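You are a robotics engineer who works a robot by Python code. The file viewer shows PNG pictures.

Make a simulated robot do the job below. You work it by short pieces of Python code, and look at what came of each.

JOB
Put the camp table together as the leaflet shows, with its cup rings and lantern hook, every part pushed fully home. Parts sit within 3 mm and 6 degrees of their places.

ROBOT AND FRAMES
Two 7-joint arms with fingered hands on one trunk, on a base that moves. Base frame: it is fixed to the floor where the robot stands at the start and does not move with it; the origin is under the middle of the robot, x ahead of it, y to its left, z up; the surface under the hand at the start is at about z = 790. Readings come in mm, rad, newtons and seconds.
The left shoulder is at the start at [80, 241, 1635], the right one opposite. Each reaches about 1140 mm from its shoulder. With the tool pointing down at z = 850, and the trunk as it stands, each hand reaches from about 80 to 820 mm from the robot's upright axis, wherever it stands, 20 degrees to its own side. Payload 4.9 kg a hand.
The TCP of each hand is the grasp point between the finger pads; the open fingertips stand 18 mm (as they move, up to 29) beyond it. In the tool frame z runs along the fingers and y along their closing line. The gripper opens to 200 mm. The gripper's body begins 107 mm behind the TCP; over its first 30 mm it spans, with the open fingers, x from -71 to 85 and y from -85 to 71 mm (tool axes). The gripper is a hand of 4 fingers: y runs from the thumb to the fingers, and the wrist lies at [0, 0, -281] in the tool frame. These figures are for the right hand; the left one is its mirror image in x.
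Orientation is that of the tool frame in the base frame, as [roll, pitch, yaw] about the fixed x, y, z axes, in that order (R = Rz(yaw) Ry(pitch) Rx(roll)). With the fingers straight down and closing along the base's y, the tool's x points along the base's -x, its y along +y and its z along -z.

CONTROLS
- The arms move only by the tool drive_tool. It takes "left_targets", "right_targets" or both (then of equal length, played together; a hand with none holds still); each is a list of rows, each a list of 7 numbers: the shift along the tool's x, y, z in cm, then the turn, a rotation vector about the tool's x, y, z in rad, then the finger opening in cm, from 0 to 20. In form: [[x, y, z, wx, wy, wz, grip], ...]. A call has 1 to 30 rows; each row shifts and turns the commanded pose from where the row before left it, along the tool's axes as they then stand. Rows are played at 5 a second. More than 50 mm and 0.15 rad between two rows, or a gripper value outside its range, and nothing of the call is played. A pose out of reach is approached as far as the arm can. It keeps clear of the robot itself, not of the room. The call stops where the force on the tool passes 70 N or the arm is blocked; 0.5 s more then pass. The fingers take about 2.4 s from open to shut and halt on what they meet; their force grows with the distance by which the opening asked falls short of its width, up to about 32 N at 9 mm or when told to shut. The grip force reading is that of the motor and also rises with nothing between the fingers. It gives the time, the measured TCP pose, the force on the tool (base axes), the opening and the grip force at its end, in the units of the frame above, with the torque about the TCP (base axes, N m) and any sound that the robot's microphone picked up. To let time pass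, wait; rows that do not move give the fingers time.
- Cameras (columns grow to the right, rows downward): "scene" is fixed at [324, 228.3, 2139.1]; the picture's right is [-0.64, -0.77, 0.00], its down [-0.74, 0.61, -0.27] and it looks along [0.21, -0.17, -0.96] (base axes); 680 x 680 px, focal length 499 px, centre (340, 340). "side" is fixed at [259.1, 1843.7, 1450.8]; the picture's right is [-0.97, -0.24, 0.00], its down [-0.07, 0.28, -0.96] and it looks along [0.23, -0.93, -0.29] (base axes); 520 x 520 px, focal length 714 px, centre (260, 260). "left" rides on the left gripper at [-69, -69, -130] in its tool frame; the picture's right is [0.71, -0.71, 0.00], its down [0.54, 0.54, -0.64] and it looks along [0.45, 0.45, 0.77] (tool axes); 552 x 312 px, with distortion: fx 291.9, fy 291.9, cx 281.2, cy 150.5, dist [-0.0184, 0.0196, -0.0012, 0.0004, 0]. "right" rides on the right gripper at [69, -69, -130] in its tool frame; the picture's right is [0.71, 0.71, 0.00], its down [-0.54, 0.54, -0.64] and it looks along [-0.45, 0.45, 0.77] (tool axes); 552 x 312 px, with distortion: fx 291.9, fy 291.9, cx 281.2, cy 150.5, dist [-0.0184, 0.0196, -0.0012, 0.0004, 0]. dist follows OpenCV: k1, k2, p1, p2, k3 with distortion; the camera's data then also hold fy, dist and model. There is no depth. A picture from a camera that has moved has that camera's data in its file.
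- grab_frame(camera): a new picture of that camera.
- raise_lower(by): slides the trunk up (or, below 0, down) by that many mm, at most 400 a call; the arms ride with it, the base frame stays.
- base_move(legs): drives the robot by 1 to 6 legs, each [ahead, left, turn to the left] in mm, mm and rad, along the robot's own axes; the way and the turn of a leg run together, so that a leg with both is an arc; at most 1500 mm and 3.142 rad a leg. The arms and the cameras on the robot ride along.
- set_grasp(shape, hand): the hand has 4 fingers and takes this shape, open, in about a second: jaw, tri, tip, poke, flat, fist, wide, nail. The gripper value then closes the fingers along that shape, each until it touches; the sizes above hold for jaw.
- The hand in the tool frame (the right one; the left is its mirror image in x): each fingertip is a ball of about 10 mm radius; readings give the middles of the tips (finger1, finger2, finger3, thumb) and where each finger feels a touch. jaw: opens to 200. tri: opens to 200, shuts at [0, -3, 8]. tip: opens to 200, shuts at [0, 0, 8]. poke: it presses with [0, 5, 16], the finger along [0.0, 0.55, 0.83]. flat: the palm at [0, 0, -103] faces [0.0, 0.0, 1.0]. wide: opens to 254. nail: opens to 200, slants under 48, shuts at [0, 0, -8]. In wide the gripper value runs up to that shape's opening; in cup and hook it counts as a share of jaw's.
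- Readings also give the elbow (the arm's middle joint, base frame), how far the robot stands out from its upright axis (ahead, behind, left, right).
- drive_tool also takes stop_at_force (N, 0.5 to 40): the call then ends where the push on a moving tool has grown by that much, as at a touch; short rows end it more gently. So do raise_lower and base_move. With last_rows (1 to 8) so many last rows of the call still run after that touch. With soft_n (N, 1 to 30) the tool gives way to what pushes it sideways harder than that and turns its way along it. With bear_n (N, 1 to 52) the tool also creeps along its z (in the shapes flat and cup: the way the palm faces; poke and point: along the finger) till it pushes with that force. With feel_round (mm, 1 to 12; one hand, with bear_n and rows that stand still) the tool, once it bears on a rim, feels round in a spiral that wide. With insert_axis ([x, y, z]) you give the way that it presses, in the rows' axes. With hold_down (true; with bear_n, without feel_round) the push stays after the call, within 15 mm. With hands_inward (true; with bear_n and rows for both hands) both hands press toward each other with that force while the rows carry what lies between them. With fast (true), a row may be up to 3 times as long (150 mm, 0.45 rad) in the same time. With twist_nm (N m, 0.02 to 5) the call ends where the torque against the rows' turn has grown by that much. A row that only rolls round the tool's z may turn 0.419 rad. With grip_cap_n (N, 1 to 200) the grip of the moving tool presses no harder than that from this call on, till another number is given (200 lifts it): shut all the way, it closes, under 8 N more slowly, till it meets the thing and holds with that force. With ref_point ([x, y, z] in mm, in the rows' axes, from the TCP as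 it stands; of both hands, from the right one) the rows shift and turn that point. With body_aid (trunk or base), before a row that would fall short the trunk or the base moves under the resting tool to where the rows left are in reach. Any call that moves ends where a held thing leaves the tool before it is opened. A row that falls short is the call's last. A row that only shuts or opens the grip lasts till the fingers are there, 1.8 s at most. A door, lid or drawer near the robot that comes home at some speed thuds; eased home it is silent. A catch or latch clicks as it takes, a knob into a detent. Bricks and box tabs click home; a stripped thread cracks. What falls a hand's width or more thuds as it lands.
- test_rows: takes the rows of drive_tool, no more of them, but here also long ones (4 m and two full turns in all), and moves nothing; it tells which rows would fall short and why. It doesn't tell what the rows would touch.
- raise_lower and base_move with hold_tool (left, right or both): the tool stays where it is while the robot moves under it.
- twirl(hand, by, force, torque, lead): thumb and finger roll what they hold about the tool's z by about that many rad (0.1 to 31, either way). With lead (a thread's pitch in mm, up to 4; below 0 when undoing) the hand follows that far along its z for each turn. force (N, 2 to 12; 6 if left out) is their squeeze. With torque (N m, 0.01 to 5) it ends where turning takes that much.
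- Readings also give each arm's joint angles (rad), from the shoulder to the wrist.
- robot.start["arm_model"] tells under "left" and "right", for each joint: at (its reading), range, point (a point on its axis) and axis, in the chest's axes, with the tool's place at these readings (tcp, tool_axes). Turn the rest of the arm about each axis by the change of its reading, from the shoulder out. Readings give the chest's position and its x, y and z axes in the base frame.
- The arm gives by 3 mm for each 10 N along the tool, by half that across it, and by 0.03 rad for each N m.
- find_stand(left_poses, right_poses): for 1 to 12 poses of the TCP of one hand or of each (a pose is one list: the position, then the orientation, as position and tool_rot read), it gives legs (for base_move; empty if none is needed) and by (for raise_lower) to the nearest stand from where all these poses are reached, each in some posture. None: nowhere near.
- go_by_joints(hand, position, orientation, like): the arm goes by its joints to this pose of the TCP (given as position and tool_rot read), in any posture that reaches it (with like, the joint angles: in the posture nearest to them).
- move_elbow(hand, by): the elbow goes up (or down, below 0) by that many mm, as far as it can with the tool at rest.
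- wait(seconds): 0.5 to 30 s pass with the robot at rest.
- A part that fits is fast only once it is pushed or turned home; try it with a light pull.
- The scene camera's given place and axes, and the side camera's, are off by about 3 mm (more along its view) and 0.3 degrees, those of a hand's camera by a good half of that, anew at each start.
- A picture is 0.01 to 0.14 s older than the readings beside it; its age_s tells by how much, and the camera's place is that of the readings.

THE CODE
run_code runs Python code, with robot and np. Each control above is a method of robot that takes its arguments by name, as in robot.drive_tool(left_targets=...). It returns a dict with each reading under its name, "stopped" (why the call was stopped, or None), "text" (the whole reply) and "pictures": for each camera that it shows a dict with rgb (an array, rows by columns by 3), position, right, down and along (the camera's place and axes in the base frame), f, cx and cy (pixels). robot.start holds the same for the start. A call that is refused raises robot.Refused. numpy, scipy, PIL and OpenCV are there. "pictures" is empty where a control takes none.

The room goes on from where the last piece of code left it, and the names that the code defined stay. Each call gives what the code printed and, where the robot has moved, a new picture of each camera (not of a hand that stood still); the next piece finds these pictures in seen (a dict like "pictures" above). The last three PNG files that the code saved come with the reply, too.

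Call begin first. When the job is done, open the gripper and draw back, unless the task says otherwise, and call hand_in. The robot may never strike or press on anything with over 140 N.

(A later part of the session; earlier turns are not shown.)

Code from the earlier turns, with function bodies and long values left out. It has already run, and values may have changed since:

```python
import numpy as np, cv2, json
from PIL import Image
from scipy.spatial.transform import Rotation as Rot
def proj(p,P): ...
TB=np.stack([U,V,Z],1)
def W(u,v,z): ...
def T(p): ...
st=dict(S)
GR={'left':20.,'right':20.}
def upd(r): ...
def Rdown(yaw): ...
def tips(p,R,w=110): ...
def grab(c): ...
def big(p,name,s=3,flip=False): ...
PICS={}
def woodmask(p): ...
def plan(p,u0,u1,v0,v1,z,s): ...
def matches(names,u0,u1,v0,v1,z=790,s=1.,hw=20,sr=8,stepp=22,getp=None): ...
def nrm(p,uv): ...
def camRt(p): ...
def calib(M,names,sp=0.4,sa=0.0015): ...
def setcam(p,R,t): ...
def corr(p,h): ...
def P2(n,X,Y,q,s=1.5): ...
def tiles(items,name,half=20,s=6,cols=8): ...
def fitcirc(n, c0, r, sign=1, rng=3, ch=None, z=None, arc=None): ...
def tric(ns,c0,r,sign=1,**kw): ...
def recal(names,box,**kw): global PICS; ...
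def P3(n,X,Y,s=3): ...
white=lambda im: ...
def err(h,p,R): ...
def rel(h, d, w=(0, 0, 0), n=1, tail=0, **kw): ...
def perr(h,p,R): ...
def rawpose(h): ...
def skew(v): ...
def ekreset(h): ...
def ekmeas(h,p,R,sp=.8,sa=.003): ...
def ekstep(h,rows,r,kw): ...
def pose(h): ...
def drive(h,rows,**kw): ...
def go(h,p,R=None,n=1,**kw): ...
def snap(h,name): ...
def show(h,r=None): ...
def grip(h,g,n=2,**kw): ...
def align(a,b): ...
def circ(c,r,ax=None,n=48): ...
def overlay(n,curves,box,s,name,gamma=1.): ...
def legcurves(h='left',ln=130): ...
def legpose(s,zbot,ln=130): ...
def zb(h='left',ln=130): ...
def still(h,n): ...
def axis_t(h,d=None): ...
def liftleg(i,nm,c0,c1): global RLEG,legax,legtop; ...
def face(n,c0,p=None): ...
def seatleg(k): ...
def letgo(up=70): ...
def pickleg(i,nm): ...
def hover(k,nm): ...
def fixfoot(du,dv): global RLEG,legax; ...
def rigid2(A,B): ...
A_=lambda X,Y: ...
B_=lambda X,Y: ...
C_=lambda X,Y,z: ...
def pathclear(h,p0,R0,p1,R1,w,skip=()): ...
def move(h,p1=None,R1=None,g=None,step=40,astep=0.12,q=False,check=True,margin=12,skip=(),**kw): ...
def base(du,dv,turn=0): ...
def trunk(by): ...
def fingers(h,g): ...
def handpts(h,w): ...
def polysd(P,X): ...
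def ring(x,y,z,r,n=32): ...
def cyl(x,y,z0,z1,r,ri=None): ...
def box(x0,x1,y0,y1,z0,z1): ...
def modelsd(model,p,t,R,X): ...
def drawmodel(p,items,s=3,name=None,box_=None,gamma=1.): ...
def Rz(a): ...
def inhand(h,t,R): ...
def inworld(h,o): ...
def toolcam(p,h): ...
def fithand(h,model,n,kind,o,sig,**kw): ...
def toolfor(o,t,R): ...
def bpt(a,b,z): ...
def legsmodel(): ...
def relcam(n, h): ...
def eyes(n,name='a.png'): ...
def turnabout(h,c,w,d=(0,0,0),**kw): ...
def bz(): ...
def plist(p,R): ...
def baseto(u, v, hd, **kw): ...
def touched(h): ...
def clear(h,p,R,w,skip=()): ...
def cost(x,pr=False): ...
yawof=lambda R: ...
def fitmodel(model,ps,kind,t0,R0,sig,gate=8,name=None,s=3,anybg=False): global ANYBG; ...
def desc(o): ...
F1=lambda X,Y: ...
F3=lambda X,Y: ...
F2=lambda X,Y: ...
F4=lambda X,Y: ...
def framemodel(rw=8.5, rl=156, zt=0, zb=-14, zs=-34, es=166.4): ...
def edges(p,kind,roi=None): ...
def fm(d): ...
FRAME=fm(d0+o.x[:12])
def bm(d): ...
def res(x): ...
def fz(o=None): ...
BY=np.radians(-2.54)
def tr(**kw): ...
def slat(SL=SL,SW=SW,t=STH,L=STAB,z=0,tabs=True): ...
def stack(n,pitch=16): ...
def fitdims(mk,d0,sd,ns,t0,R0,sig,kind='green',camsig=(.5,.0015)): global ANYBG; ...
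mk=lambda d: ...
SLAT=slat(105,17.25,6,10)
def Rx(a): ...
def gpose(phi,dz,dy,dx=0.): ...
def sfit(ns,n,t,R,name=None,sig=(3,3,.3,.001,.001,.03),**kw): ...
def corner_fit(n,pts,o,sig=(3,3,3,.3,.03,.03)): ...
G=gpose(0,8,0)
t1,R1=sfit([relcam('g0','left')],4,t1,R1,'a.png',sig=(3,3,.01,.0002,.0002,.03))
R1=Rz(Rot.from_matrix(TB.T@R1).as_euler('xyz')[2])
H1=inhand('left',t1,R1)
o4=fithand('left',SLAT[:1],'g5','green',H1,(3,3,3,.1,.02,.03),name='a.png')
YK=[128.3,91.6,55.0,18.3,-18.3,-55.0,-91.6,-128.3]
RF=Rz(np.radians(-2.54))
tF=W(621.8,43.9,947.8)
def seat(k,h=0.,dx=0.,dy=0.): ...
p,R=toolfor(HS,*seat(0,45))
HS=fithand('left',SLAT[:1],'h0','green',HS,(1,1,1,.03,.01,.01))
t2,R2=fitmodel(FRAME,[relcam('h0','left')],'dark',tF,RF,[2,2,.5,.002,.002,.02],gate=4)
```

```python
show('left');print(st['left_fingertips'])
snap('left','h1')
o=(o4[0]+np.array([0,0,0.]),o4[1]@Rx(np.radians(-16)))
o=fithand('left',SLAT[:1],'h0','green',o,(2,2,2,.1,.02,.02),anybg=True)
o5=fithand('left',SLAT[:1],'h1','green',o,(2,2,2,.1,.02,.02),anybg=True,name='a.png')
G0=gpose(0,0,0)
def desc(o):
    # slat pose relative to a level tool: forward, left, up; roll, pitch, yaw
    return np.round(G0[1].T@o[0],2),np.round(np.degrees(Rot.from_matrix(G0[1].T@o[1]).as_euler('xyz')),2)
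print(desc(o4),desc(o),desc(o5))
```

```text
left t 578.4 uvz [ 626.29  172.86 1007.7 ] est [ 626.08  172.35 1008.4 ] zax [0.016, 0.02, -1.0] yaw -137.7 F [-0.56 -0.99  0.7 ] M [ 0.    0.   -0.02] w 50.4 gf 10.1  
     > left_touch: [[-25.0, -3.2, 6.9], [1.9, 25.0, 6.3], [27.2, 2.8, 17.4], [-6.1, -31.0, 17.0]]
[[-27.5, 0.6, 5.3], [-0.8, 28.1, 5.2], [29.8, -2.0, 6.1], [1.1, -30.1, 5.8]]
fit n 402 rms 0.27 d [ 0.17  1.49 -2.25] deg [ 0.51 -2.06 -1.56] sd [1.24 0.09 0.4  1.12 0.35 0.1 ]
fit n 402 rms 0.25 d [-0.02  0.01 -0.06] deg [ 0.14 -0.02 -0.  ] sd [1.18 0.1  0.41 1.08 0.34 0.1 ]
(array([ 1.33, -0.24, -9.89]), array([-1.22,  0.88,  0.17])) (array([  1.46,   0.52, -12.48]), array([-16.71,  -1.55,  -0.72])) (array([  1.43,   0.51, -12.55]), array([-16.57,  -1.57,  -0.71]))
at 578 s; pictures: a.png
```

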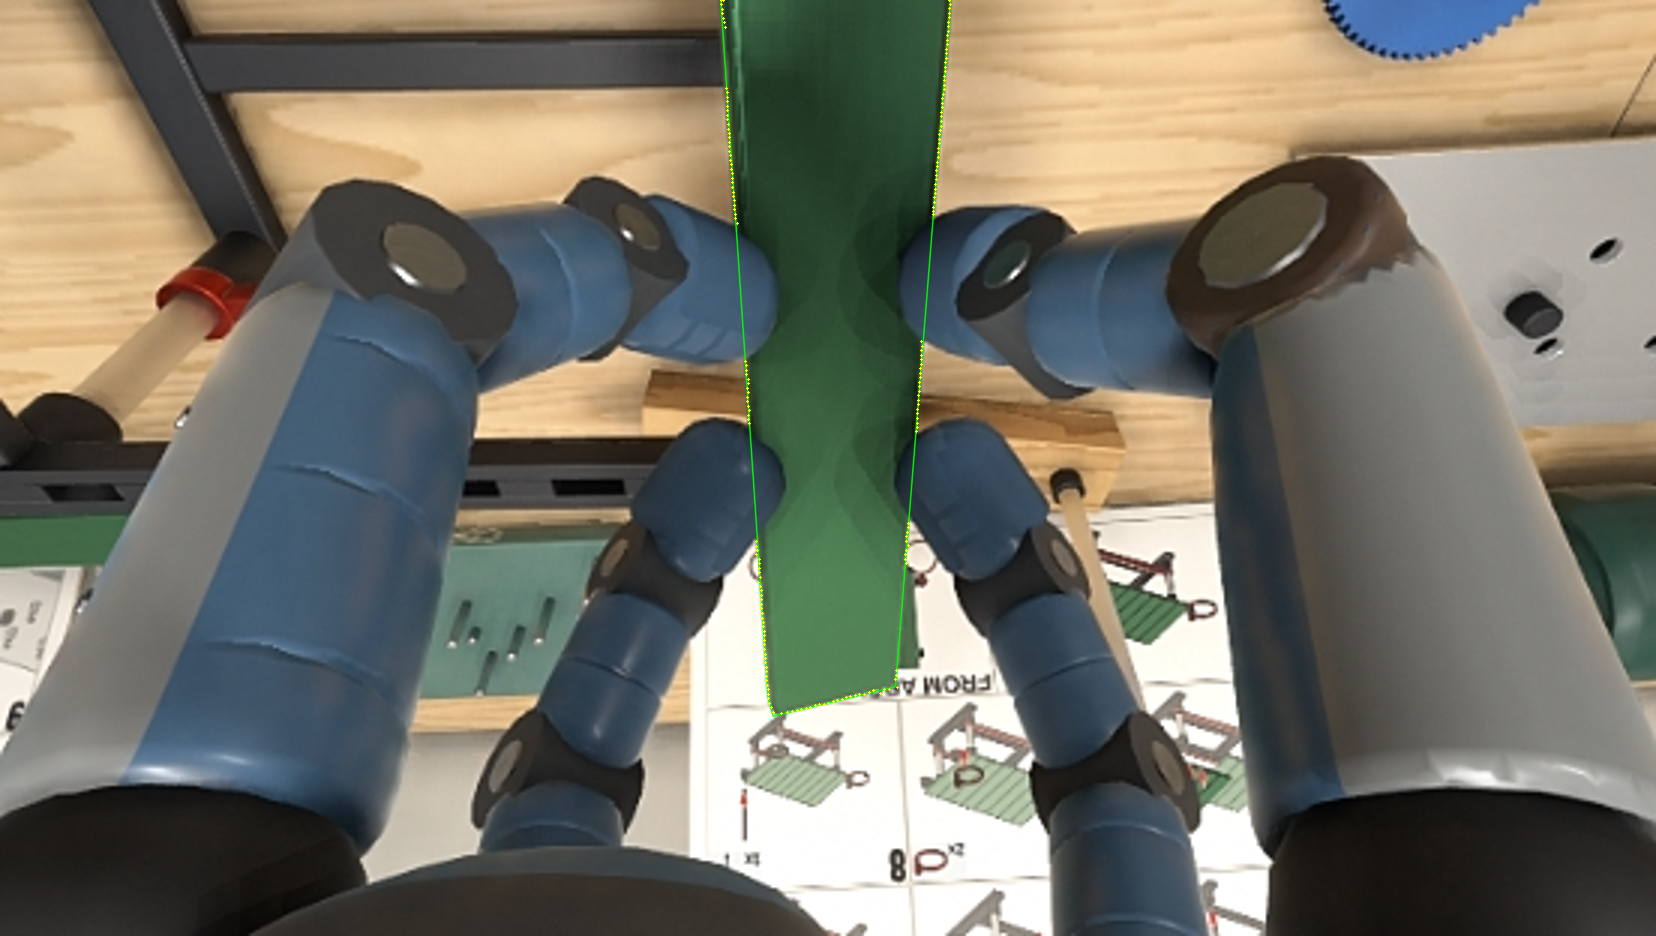

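```python
from scipy.ndimage import map_coordinates as mc
def slotfit(p,t,R,rng=3,name=None):
    p=PICS[p] if isinstance(p,str) else p
    a=np.asarray(p['rgb']).astype(np.float32);g=cv2.resize(a.mean(2),None,fx=4,fy=4,interpolation=cv2.INTER_CUBIC);H_,W_=a.shape[:2]
    S=lambda X,im=g:mc(im,((proj(p,X@R.T+t)+.5)*4-.5)[:,::-1].T,order=1)
    out=[]
    for x in(75,-75):
        for k,y in enumerate(YK):
            ringp=np.array([[x+i,y+j,0] for i in(-5,0,5) for j in np.linspace(-13,13,9)])
            if ((ringp@R.T+t-p['position'])@p['along']).min()<30: continue
            q=proj(p,ringp@R.T+t)
            if q.min()<2 or q[:,0].max()>W_-3 or q[:,1].max()>H_-3: continue
            c=a[np.round(q[:,1]).astype(int),np.round(q[:,0]).astype(int)]
            if ((c.max(1)<135)&(abs(c[:,0]-c[:,2])<19)&(c[:,1]-c[:,0]<9)).mean()<.93: continue
            ds=np.arange(-rng,rng+.01,.1);xs=np.linspace(-2,2,5);ys=np.linspace(-8,8,9)
            sy=[np.mean(sum(S(np.array([[x+i,y+d+s*(10.3+.6),0] for i in xs]))-S(np.array([[x+i,y+d+s*(10.3-.6),0] for i in xs])) for s in(1,-1))) for d in ds]
            sx=[np.mean(sum(S(np.array([[x+d+s*(3.3+.9),y+j,0] for j in ys]))-S(np.array([[x+d+s*(3.3-.9),y+j,0] for j in ys])) for s in(1,-1))) for d in ds]
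            cen=lambda s:(lambda w:(w*ds).sum()/w.sum())(np.clip(np.array(s)-.7*max(s),0,None)+1e-9)
            if min(max(sx),max(sy))>8: out.append((x,k,round(cen(sx),2),round(cen(sy),2),round(max(sx)),round(max(sy))))
    return out
print(slotfit(relcam('h1','left'),tF,RF),slotfit('f2',tF,RF),slotfit('f3',tF,RF))
HS=o5
p,R=toolfor(HS,*seat(0,16))
print(T(p),clear('left',p,R,55,skip=('table',)))
move('left',p,R,q=True,skip=('table',),step=15,astep=.07,stop_at_force=4);show('left')
snap('left','h2')
HS=fithand('left',SLAT[:1],'h2','green',HS,(1,2,2,.1,.02,.02),anybg=True);print(desc(HS))
print(slotfit(relcam('h2','left'),tF,RF))
drawmodel(relcam('h2','left'),[(FRAME,tF,RF),(SLAT,*inworld('left',HS))],3,'a.png',gamma=.7);
```

```text
[(75, 2, np.float64(-1.45), np.float64(1.49), 128, 88), (75, 6, np.float64(-1.94), np.float64(1.86), 75, 69)] [(75, 0, np.float64(-1.04), np.float64(1.14), 160, 95), (75, 1, np.float64(-0.98), np.float64(0.91), 157, 105), (75, 2, np.float64(-0.82), np.float64(0.43), 109, 77), (75, 3, np.float64(-0.81), np.float64(0.1), 126, 93), (75, 4, np.float64(-0.84), np.float64(-0.21), 132, 97), (75, 5, np.float64(-0.77), np.float64(-0.49), 128, 78), (75, 6, np.float64(-0.82), np.float64(-0.78), 70, 61), (75, 7, np.float64(-0.7), np.float64(-1.04), 109, 67), (-75, 3, np.float64(-0.47), np.float64(0.0), 79, 68), (-75, 4, np.float64(-0.4), np.float64(-0.45), 84, 77), (-75, 5, np.float64(-0.28), np.float64(-0.73), 96, 76)] [(75, 0, np.float64(-0.1), np.float64(1.99), 124, 107), (75, 1, np.float64(-0.04), np.float64(1.7), 137, 92), (75, 2, np.float64(0.04), np.float64(1.12), 105, 83), (75, 3, np.float64(-0.01), np.float64(0.7), 112, 82), (75, 4, np.float64(-0.05), np.float64(0.27), 109, 76), (75, 5, np.float64(0.02), np.float64(-0.13), 100, 78), (75, 6, np.float64(-0.13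), np.float64(-0.47), 74, 60), (75, 7, np.float64(-0.01), np.float64(-0.92), 92, 57), (-75, 3, np.float64(-0.18), np.float64(0.59), 64, 58), (-75, 4, np.float64(-0.13), np.float64(0.17), 67, 67), (-75, 5, np.float64(-0.08), np.float64(-0.2), 72, 61), (-75, 6, np.float64(0.07), np.float64(-0.6), 72, 56), (-75, 7, np.float64(0.1), np.float64(-0.97), 80, 53)]
[626.22 168.03 981.71] (144.2, 'pole')
left t 580.6 uvz [625.07 170.07 982.  ] est [625.94 168.57 981.8 ] zax [-0.014, 0.288, -0.958] yaw -135.4 F [-0.1  0.5 -0.2] M [-0.    0.01 -0.02] w 49.5 gf 10.6  
     > left_touch: [[-25.1, -1.7, 6.6], [2.3, 25.3, 5.8], [27.3, 4.0, 16.9], [-5.7, -30.3, 16.6]]
fit n 258 rms 0.17 d [-0.17  0.25 -0.96] deg [-1.34 -0.3  -0.19] sd [0.92 0.35 1.14 2.73 0.54 0.23]
(array([  1.29,   0.48, -13.54]), array([-17.91,  -1.91,  -0.81]))
[(75, 2, np.float64(-0.42), np.float64(-0.07), 134, 81)]
at 581 s; pictures: scene, left, side, a.png
```

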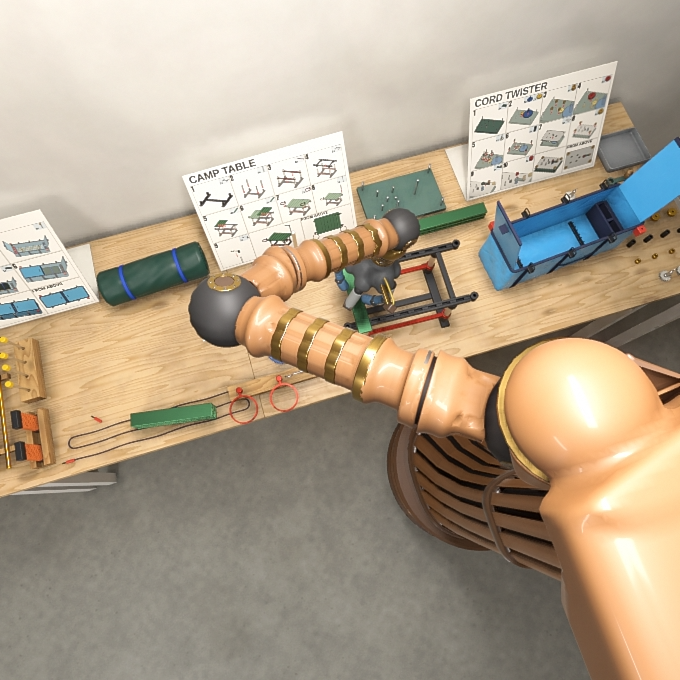

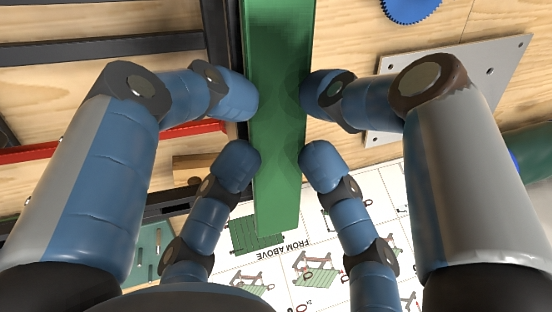

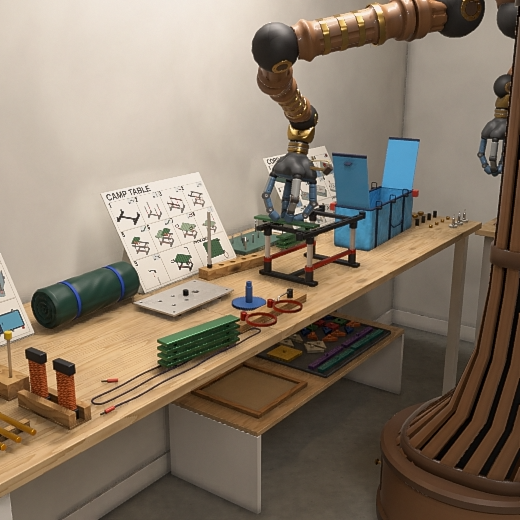

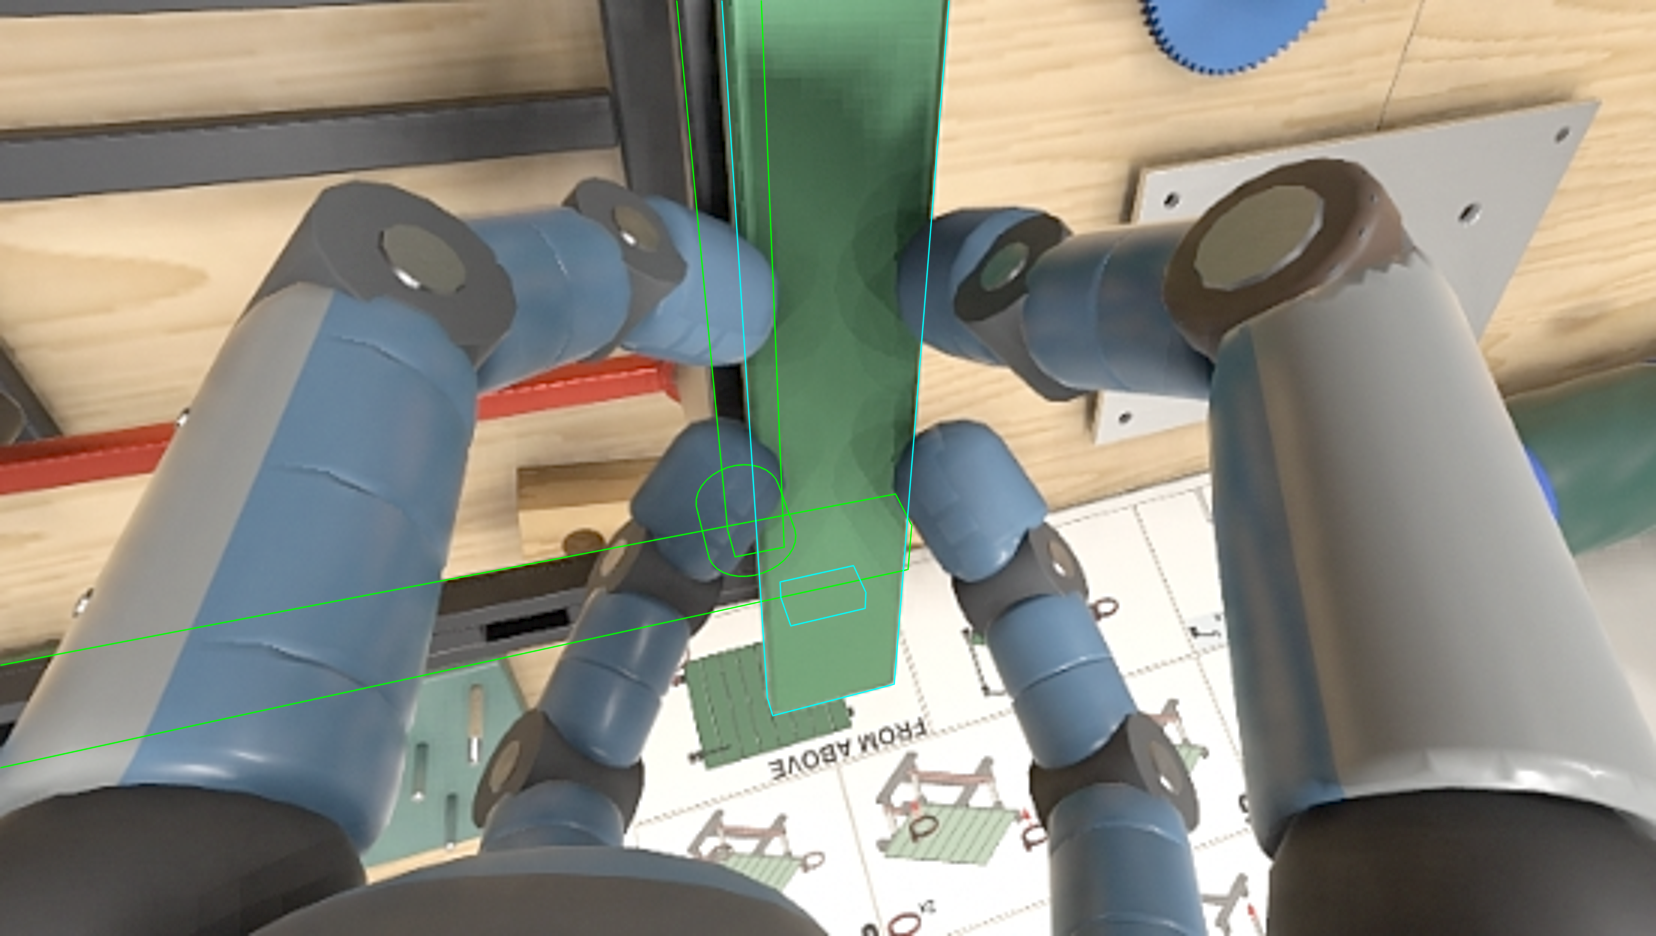

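```python
YK=[129.5,92.5,55.5,18.5,-18.5,-55.5,-92.5,-129.5]
tF=tF+RF@np.array([-.4,-.4,0])
def mkH(f,l,u,roll,pitch,yaw): return (G0[1]@np.array([f,l,u]),G0[1]@Rot.from_euler('xyz',np.radians([roll,pitch,yaw])).as_matrix())
HS=mkH(.9,.6,-12.0,-17,-1.0,-.78)
def where(k,o=None,raw=True):
    o=o or HS;p,R=rawpose('left') if raw else pose('left');t=p+R@o[0];t0,R0=seat(k)
    return np.round(R0.T@(t-t0),1),np.round(np.degrees(Rot.from_matrix(R0.T@R@o[1]).as_euler('xyz')),1)
p,R=toolfor(HS,*seat(0,14))
go('left',p,R,check=False);print(where(0))
rel('left',(0,0,-9),n=9,stop_at_force=1.5);show('left');print(where(0))
snap('left','h3');big(PICS['h3'],'a.png')
```

```text
left t 581.6 uvz [625.9  169.12 979.  ] est [626.19 168.87 979.09] zax [-0.005, 0.292, -0.956] yaw -135.3 F [-0.81  0.64 -0.4 ] M [ 0.03  0.04 -0.03] w 49.6 gf 10.3  
     > left_touch: [[-25.3, -1.9, 6.8], [1.2, 26.2, 7.1], [26.8, 4.4, 17.0], [-6.5, -30.2, 17.2]]
(array([-0.4,  0.2, 13.9]), array([-0.2,  0.2,  0.1]))
left t 583.7 uvz [627.38 168.44 971.3 ] est [627.38 168.44 971.3 ] zax [-0.007, 0.291, -0.957] yaw -135.3 F [ 0.05  0.67 -0.7 ] M [0.03 0.   0.01] w 49.6 gf 10.3 STOP: stopped in row 8 (left hand): the force on the tool changed by as much as was asked; the commanded pose now lies on the row's line, as far along as the tool got
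     > left_touch: [[-24.6, -1.6, 6.3], [2.3, 26.1, 6.9], [26.6, 3.6, 16.5], [-5.4, -30.4, 17.0]]
(array([ 1.1, -0.4,  6.2]), array([-0.2,  0.2,  0.1]))
at 584 s; pictures: scene, left, side, a.png
```

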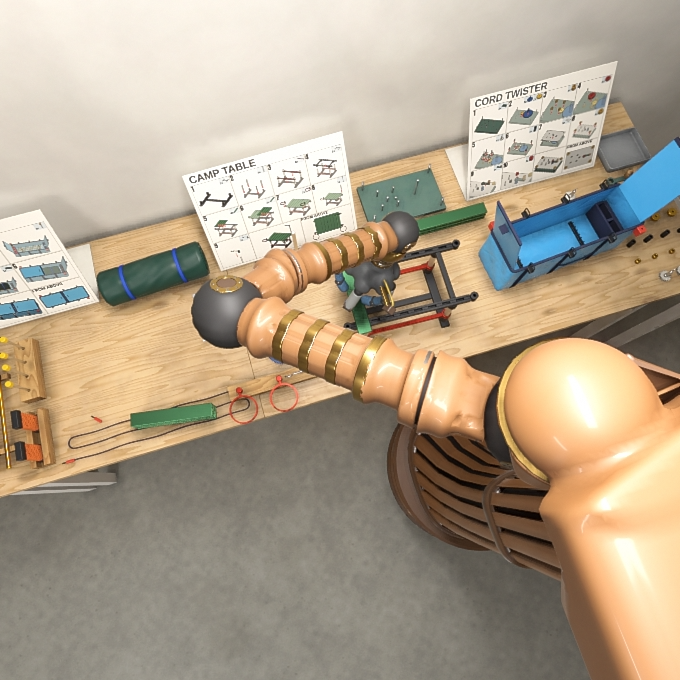

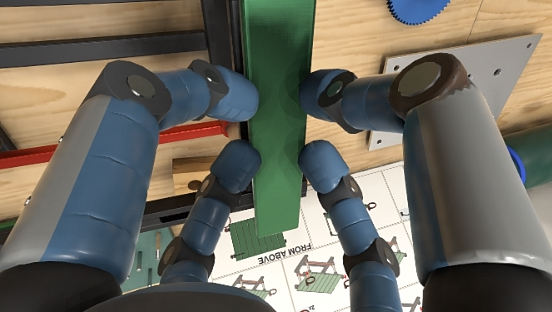

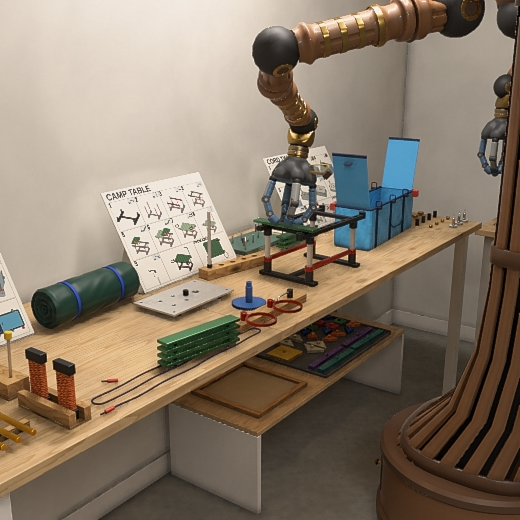

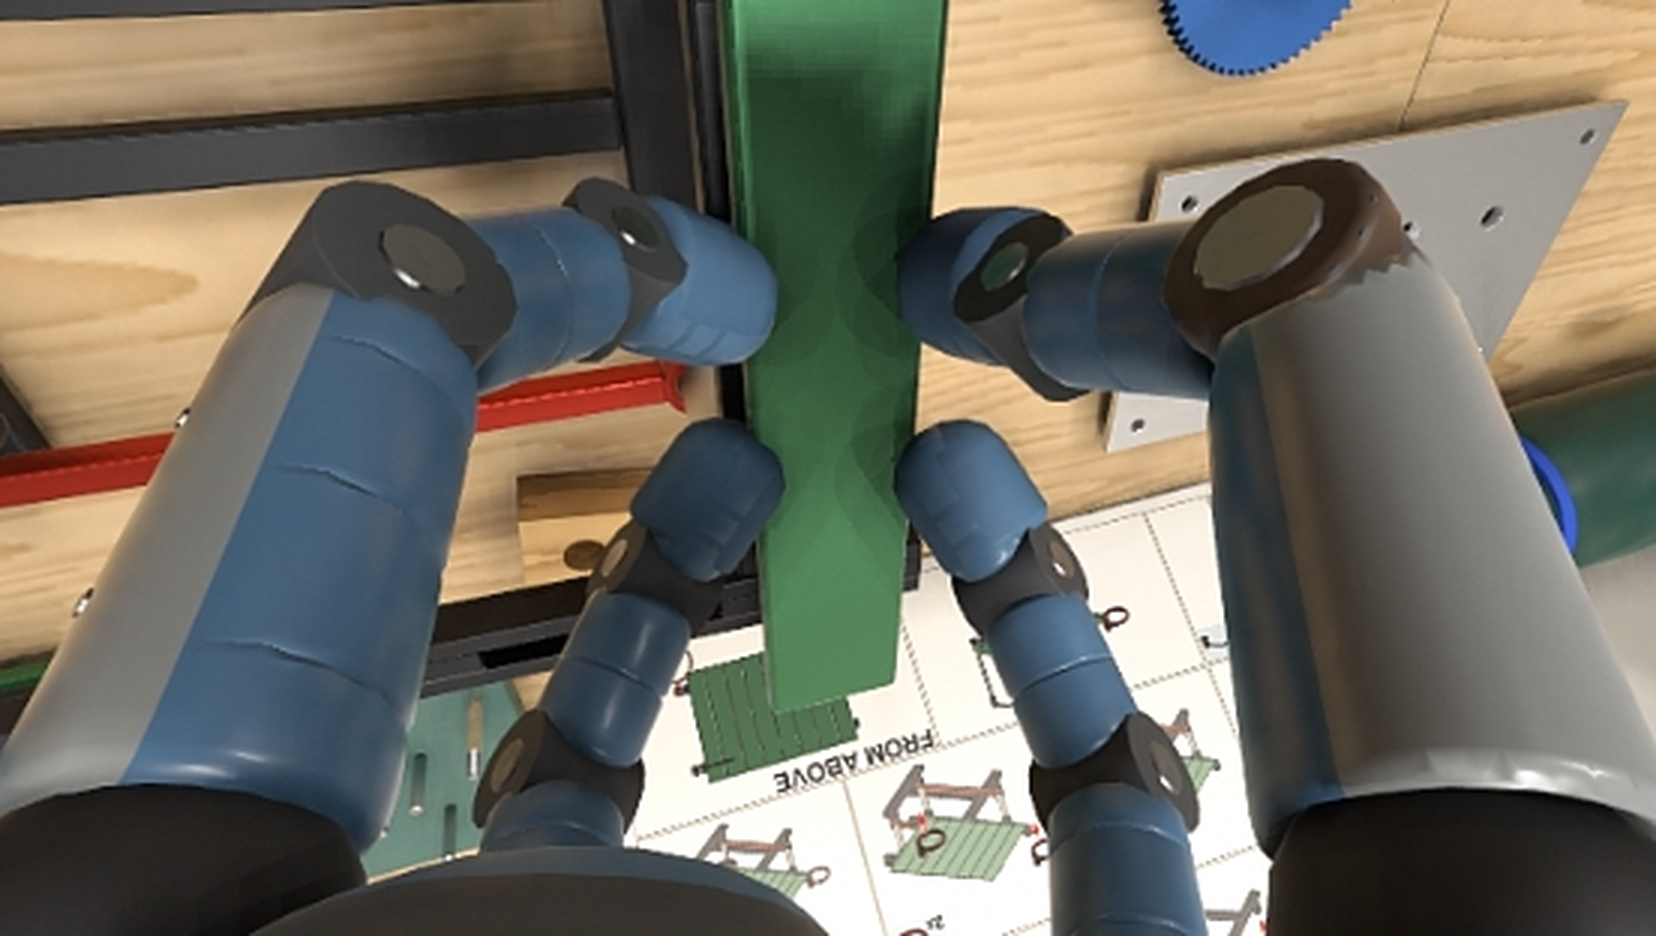

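```python
rel('left',(0,0,-4),n=5,stop_at_force=3);show('left');print(where(0))
drive('left',still('left',3));show('left');print(where(0))
snap('left','h4');big(PICS['h4'],'a.png')
o=fithand('left',SLAT[:1],'h4','green',HS,(1,2,2,.1,.02,.02),anybg=True);print(desc(o))
```

```text
left t 585.0 uvz [627.01 168.28 971.2 ] est [627.01 168.28 971.2 ] zax [-0.008, 0.291, -0.957] yaw -135.3 F [ 0.33  0.25 -0.5 ] M [ 0.04 -0.01 -0.04] w 49.5 gf 10.0 STOP: stopped in row 4 (left hand): the force on the tool changed by as much as was asked; the commanded pose now lies on the row's line, as far along as the tool got
     > left_touch: [[-25.1, -1.9, 7.1], [1.8, 25.2, 7.4], [27.9, 4.1, 17.1], [-6.0, -30.7, 16.9]]
(array([ 0.7, -0.5,  6.1]), array([-0.1,  0.2,  0.1]))
left t 585.7 uvz [627.01 168.28 971.2 ] est [627.01 168.28 971.2 ] zax [-0.008, 0.291, -0.957] yaw -135.3 F [0.8 1.2 1.5] M [0.01 0.04 0.01] w 49.5 gf 9.8  
     > left_mean force: [0.62, 1.1, -0.54]
     > left_touch: [[-25.7, -2.5, 7.4], [2.3, 26.3, 7.3], [27.9, 3.5, 17.4], [-6.3, -29.8, 16.2]]
(array([ 0.7, -0.5,  6.1]), array([-0.1,  0.2,  0.1]))
fit n 220 rms 0.17 d [-0.01  0.66 -1.71] deg [-1.95 -1.01 -0.26] sd [0.91 0.34 1.28 2.99 0.54 0.23]
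(array([  0.93,   0.73, -13.83]), array([-18.95,  -2.04,  -0.71]))
at 586 s; pictures: scene, side, a.png
```

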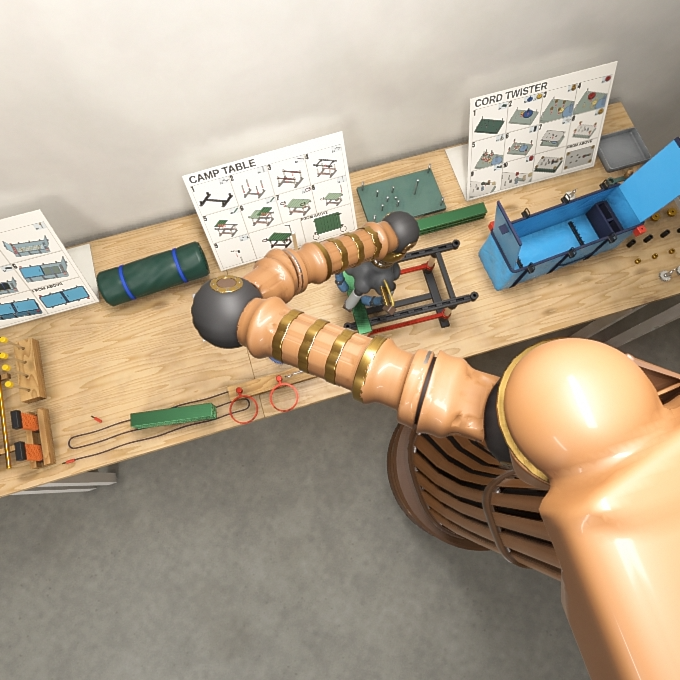

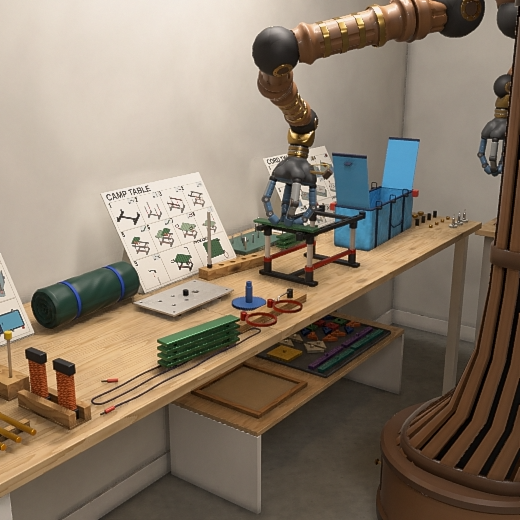

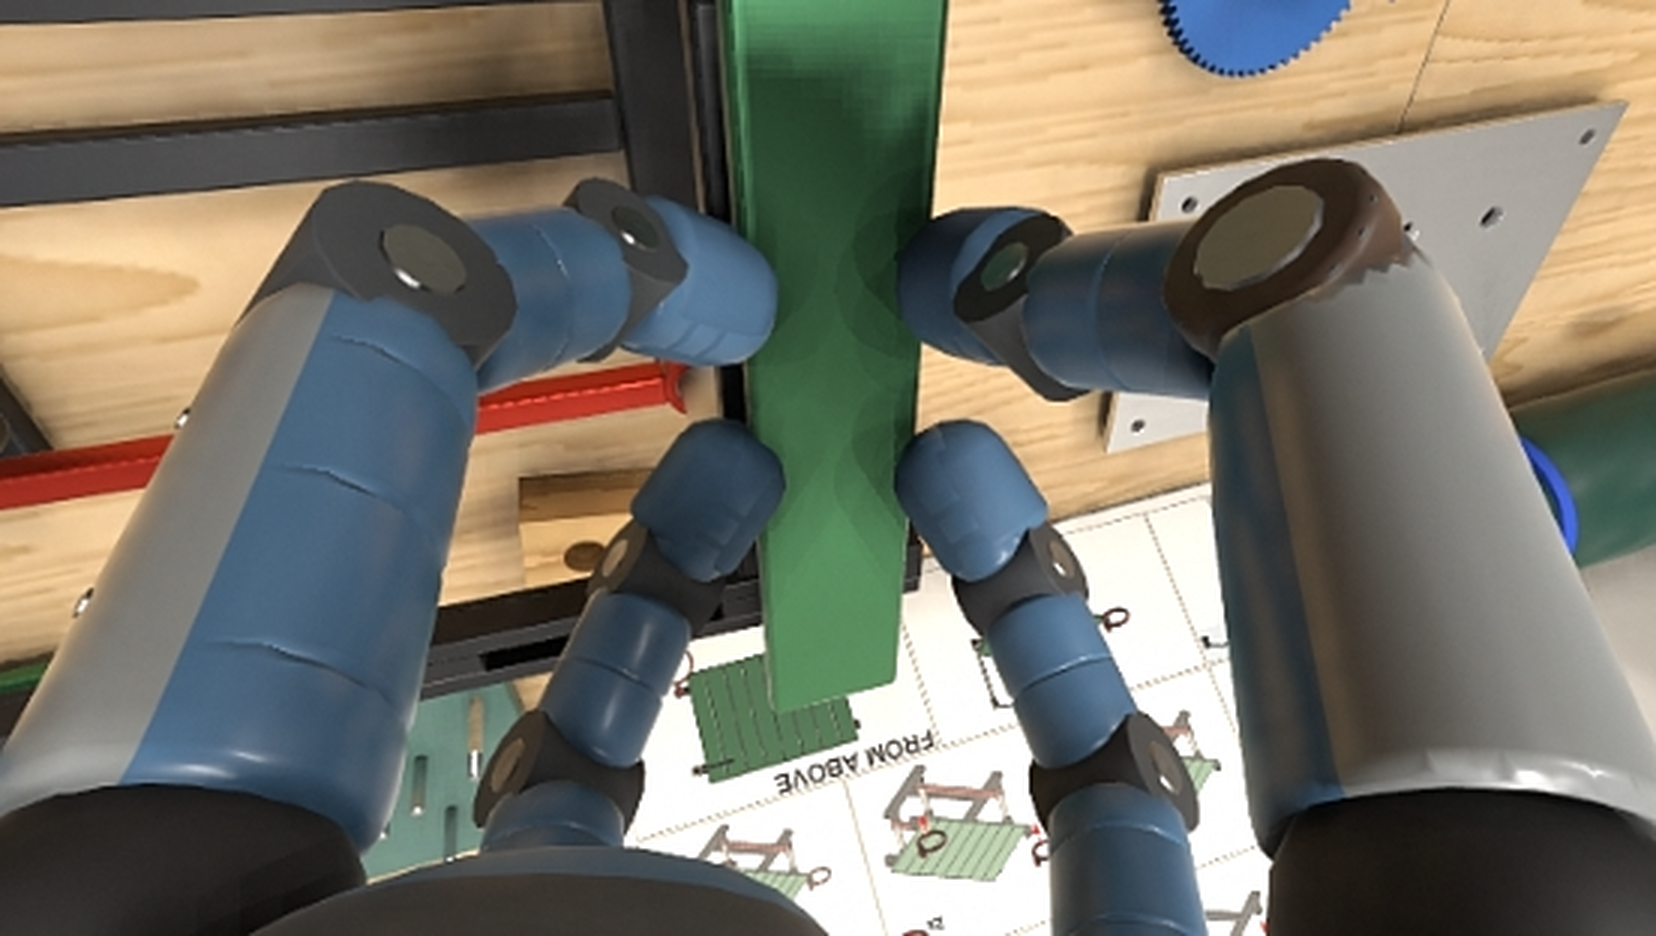

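```python
GR['left']=6.4;drive('left',still('left',5));show('left')
ekreset('left')
rel('left',(0,0,20),n=3,stop_at_force=4);show('left')
move('left',W(620,120,1010),Rdown(np.radians(-135)),q=True,skip=('table',))
fingers('left',12)
snap('left','i0')
print(slotfit(relcam('i0','left'),tF,RF))
t3,R3=fitmodel(SLAT[:1],[relcam('i0','left')],'green',*seat(0,2),[.3,.3,4,.02,.03,.004],gate=6,anybg=True,name='a.png')
print(RF.T@(t3-seat(0)[0]))
p=grab('side');Image.fromarray(p['rgb'][190:300,235:385]).resize((1350,990),Image.BICUBIC).save('c.png')
```

```text
left t 587.7 uvz [625.22 168.94 971.8 ] est [626.11 168.61 971.5 ] zax [-0.007, 0.29, -0.957] yaw -135.3 F [ 0.13 -0.05  0.7 ] M [ 0.01  0.   -0.04] w 64.4 gf 0.1  
     > left_mean force: [0.16, 0.12, 0.26]
     > left_touch: [-, [4.8, 38.5, 18.7], -, -]
left t 588.9 uvz [627.5  170.22 991.6 ] est [626.37 169.58 991.7 ] zax [-0.006, 0.289, -0.957] yaw -135.3 F [ 0.41  1.36 -0.4 ] M [-0.02 -0.02 -0.01] w 64.3 gf 0.1  
[(75, 1, np.float64(-0.64), np.float64(0.71), 138, 94), (75, 2, np.float64(-0.71), np.float64(1.28), 119, 69), (75, 3, np.float64(-0.51), np.float64(1.03), 100, 69), (75, 4, np.float64(-0.43), np.float64(1.16), 136, 101), (75, 5, np.float64(-0.58), np.float64(1.32), 133, 101)]
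fit n 157 rms 0.28 d [ 0.    0.37 -0.19] deg [-0.11  0.86  0.48] sd [0.3  0.76 1.89 1.13 1.06 0.44]
[0.   0.37 1.81]
at 591 s; pictures: scene, left, side, a.png, c.png
```

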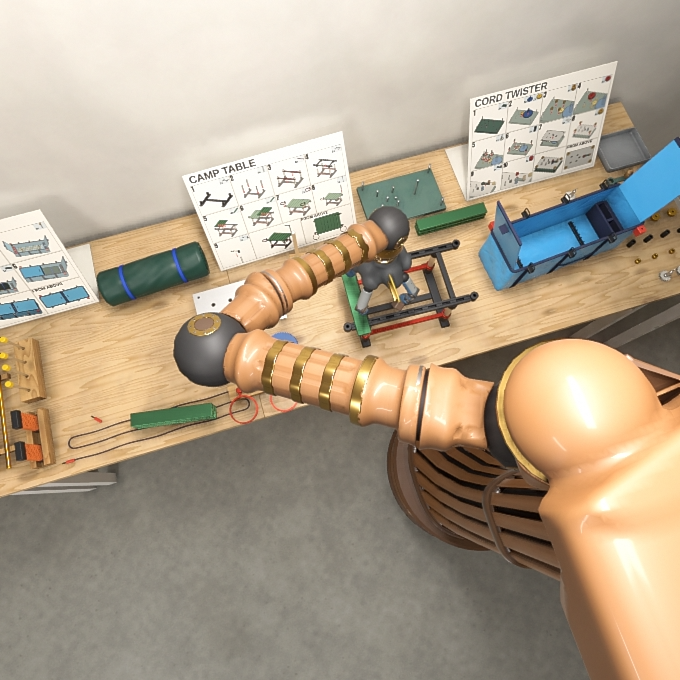

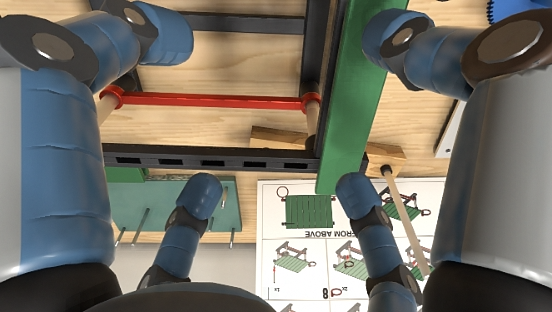

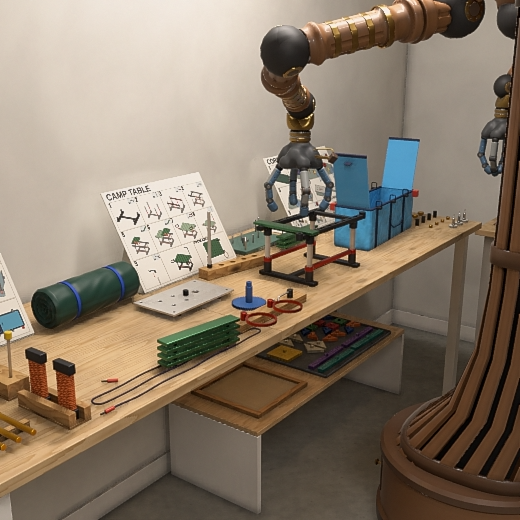

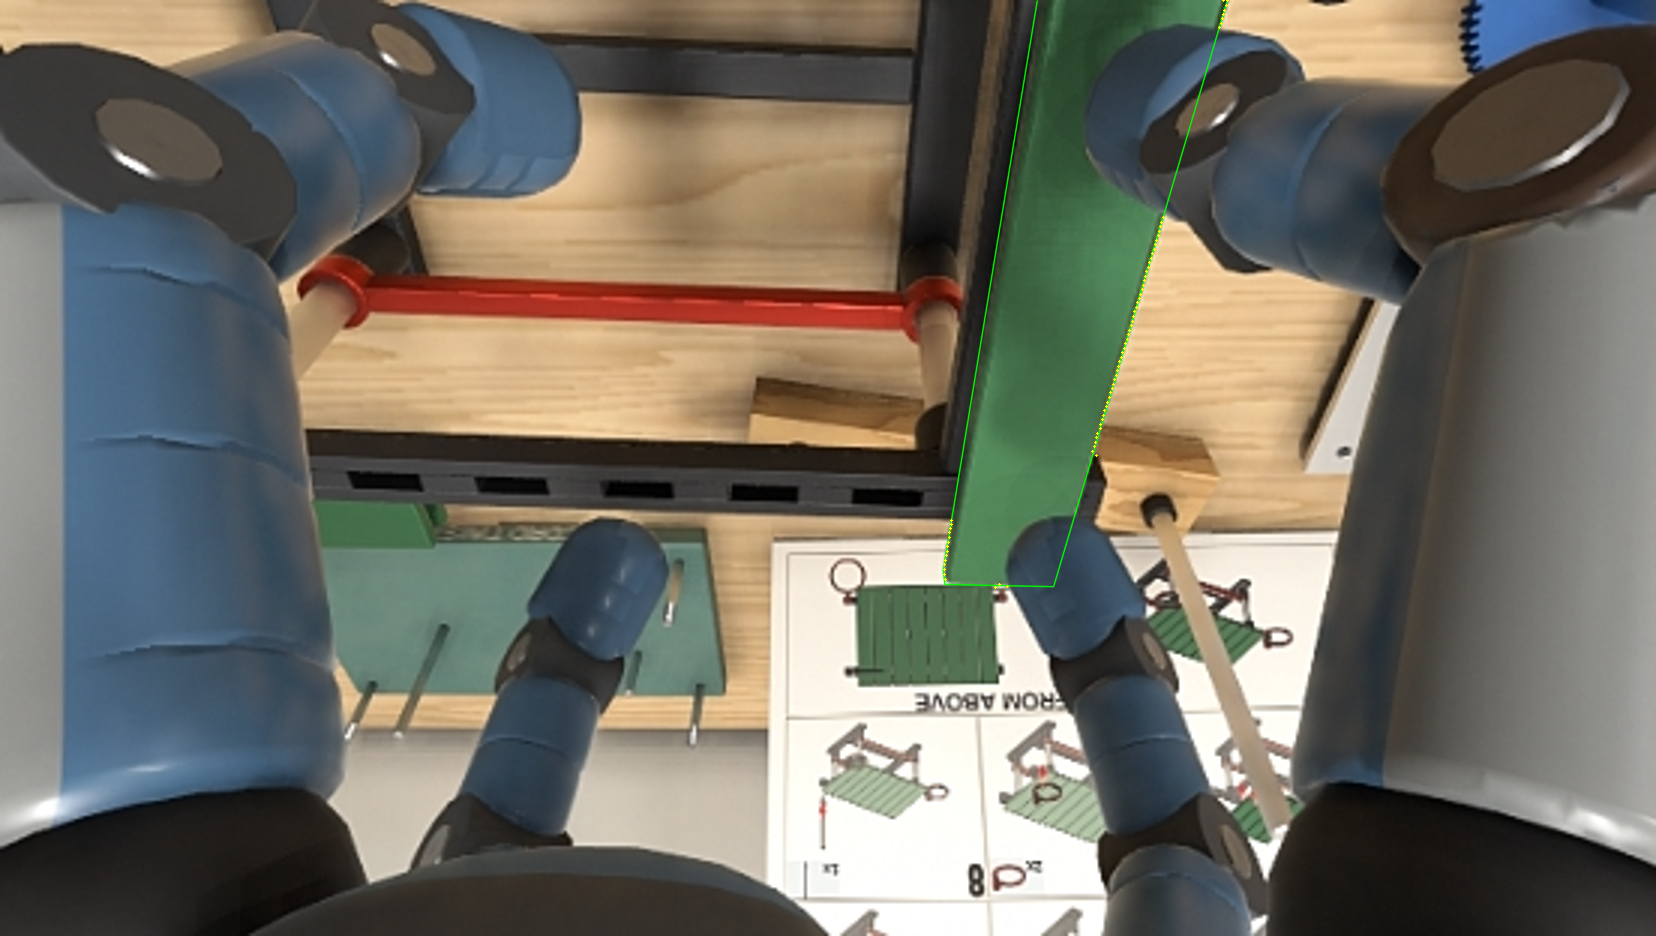

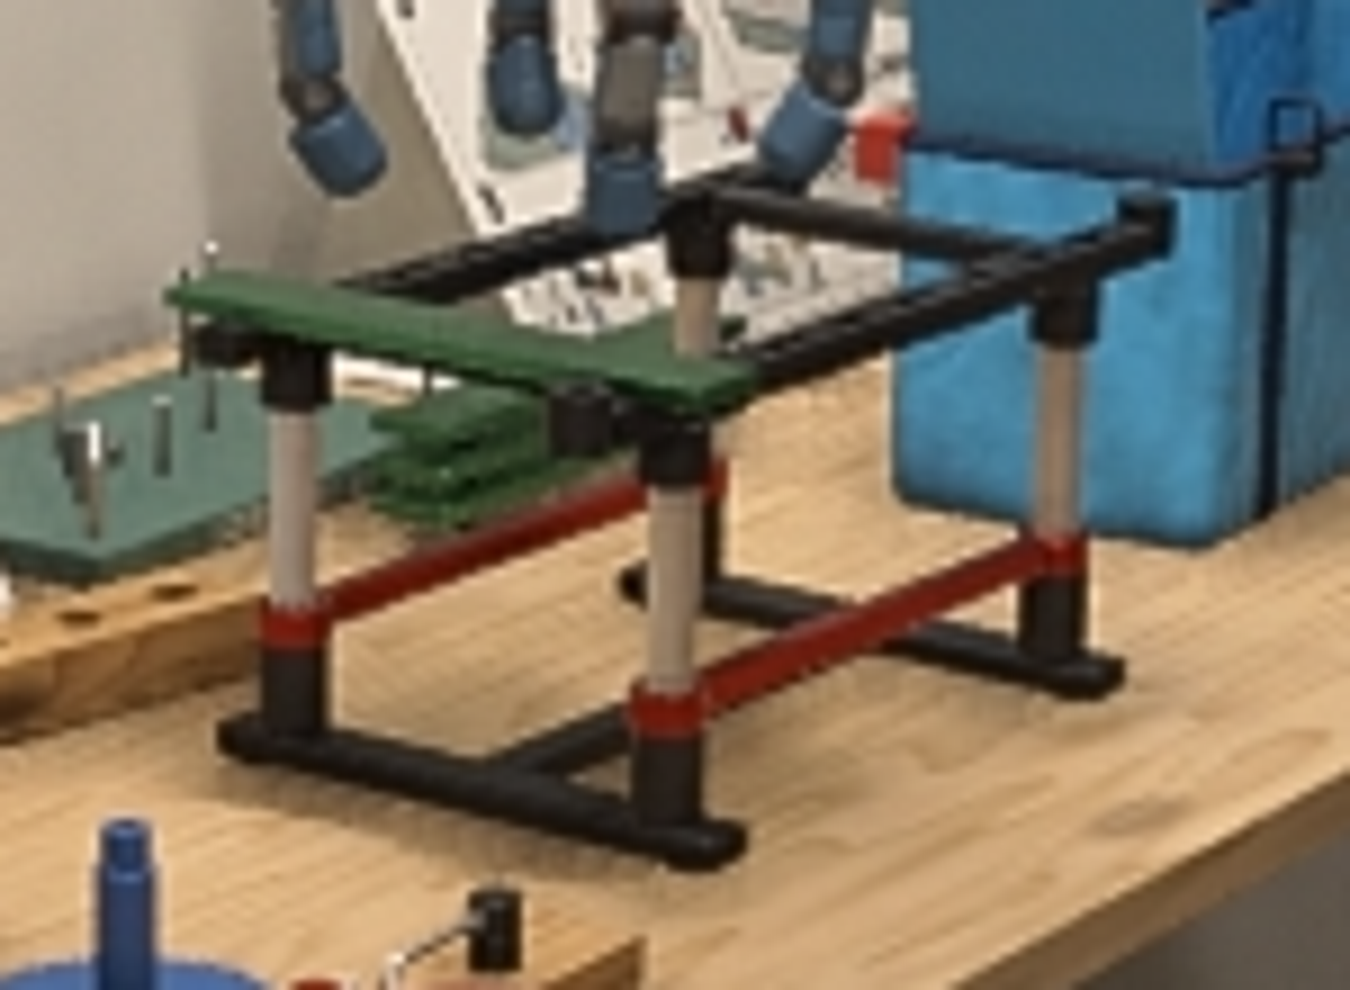

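```python
def heard(): return [l for l in st['text'].split('\n') if l.startswith('heard')]
def press(k,F=15,dy=0.,dx=0.,h0=14):
    if GR['left']!=0.4: fingers('left',0.4)
    t,R=seat(k,0,dx,dy)
    go('left',t+[0,0,20+h0],Rdown(np.radians(-135)+BY),skip=('table',),n=0)
    rel('left',(0,0,-h0-2),n=h0//2+1,stop_at_force=2);z1=T(rawpose('left')[0])[2]-t[2]-20;h1=heard()
    drive('left',still('left',5),bear_n=F);z2=T(rawpose('left')[0])[2]-t[2]-20
    print('press',k,'touch %.1f end %.1f'%(z1,z2),h1,heard(),T(st['left_ft_force']),st['left_fingertips'])
    return h1+heard()
press(0,15,-3)
show('left')
```

```text
left t 597.3 uvz [627.61 171.78 987.  ] est [627.15 170.37 987.62] zax [-0.0, 0.001, -1.0] yaw -137.6 F [-0.18  0.68  1.1 ] M [ 0.01 -0.03  0.  ] w 3.8 gf 0.0  
press 0 touch 1.2 end 0.8 ['heard: snap'] [] [-1.62 -0.03 14.9 ] [[-12.7, -0.3, 8.3], [0.3, 12.5, 8.3], [12.4, 0.5, 8.3], [0.4, -12.7, 8.7]]
left t 600.9 uvz [627.12 171.14 974.6 ] est [627.12 171.14 974.6 ] zax [0.0, 0.002, -1.0] yaw -137.6 F [-1.62 -0.03 14.9 ] M [-0.02  0.06 -0.02] w 4.5 gf 0.0  
     > left_mean force: [-0.77, 0.0, 12.58]
     > left_touch: [[-8.6, 1.1, 16.5], [-0.1, 10.8, 16.8], -, [-0.1, -11.8, 16.4]]
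at 601 s; pictures: scene, left, side
```

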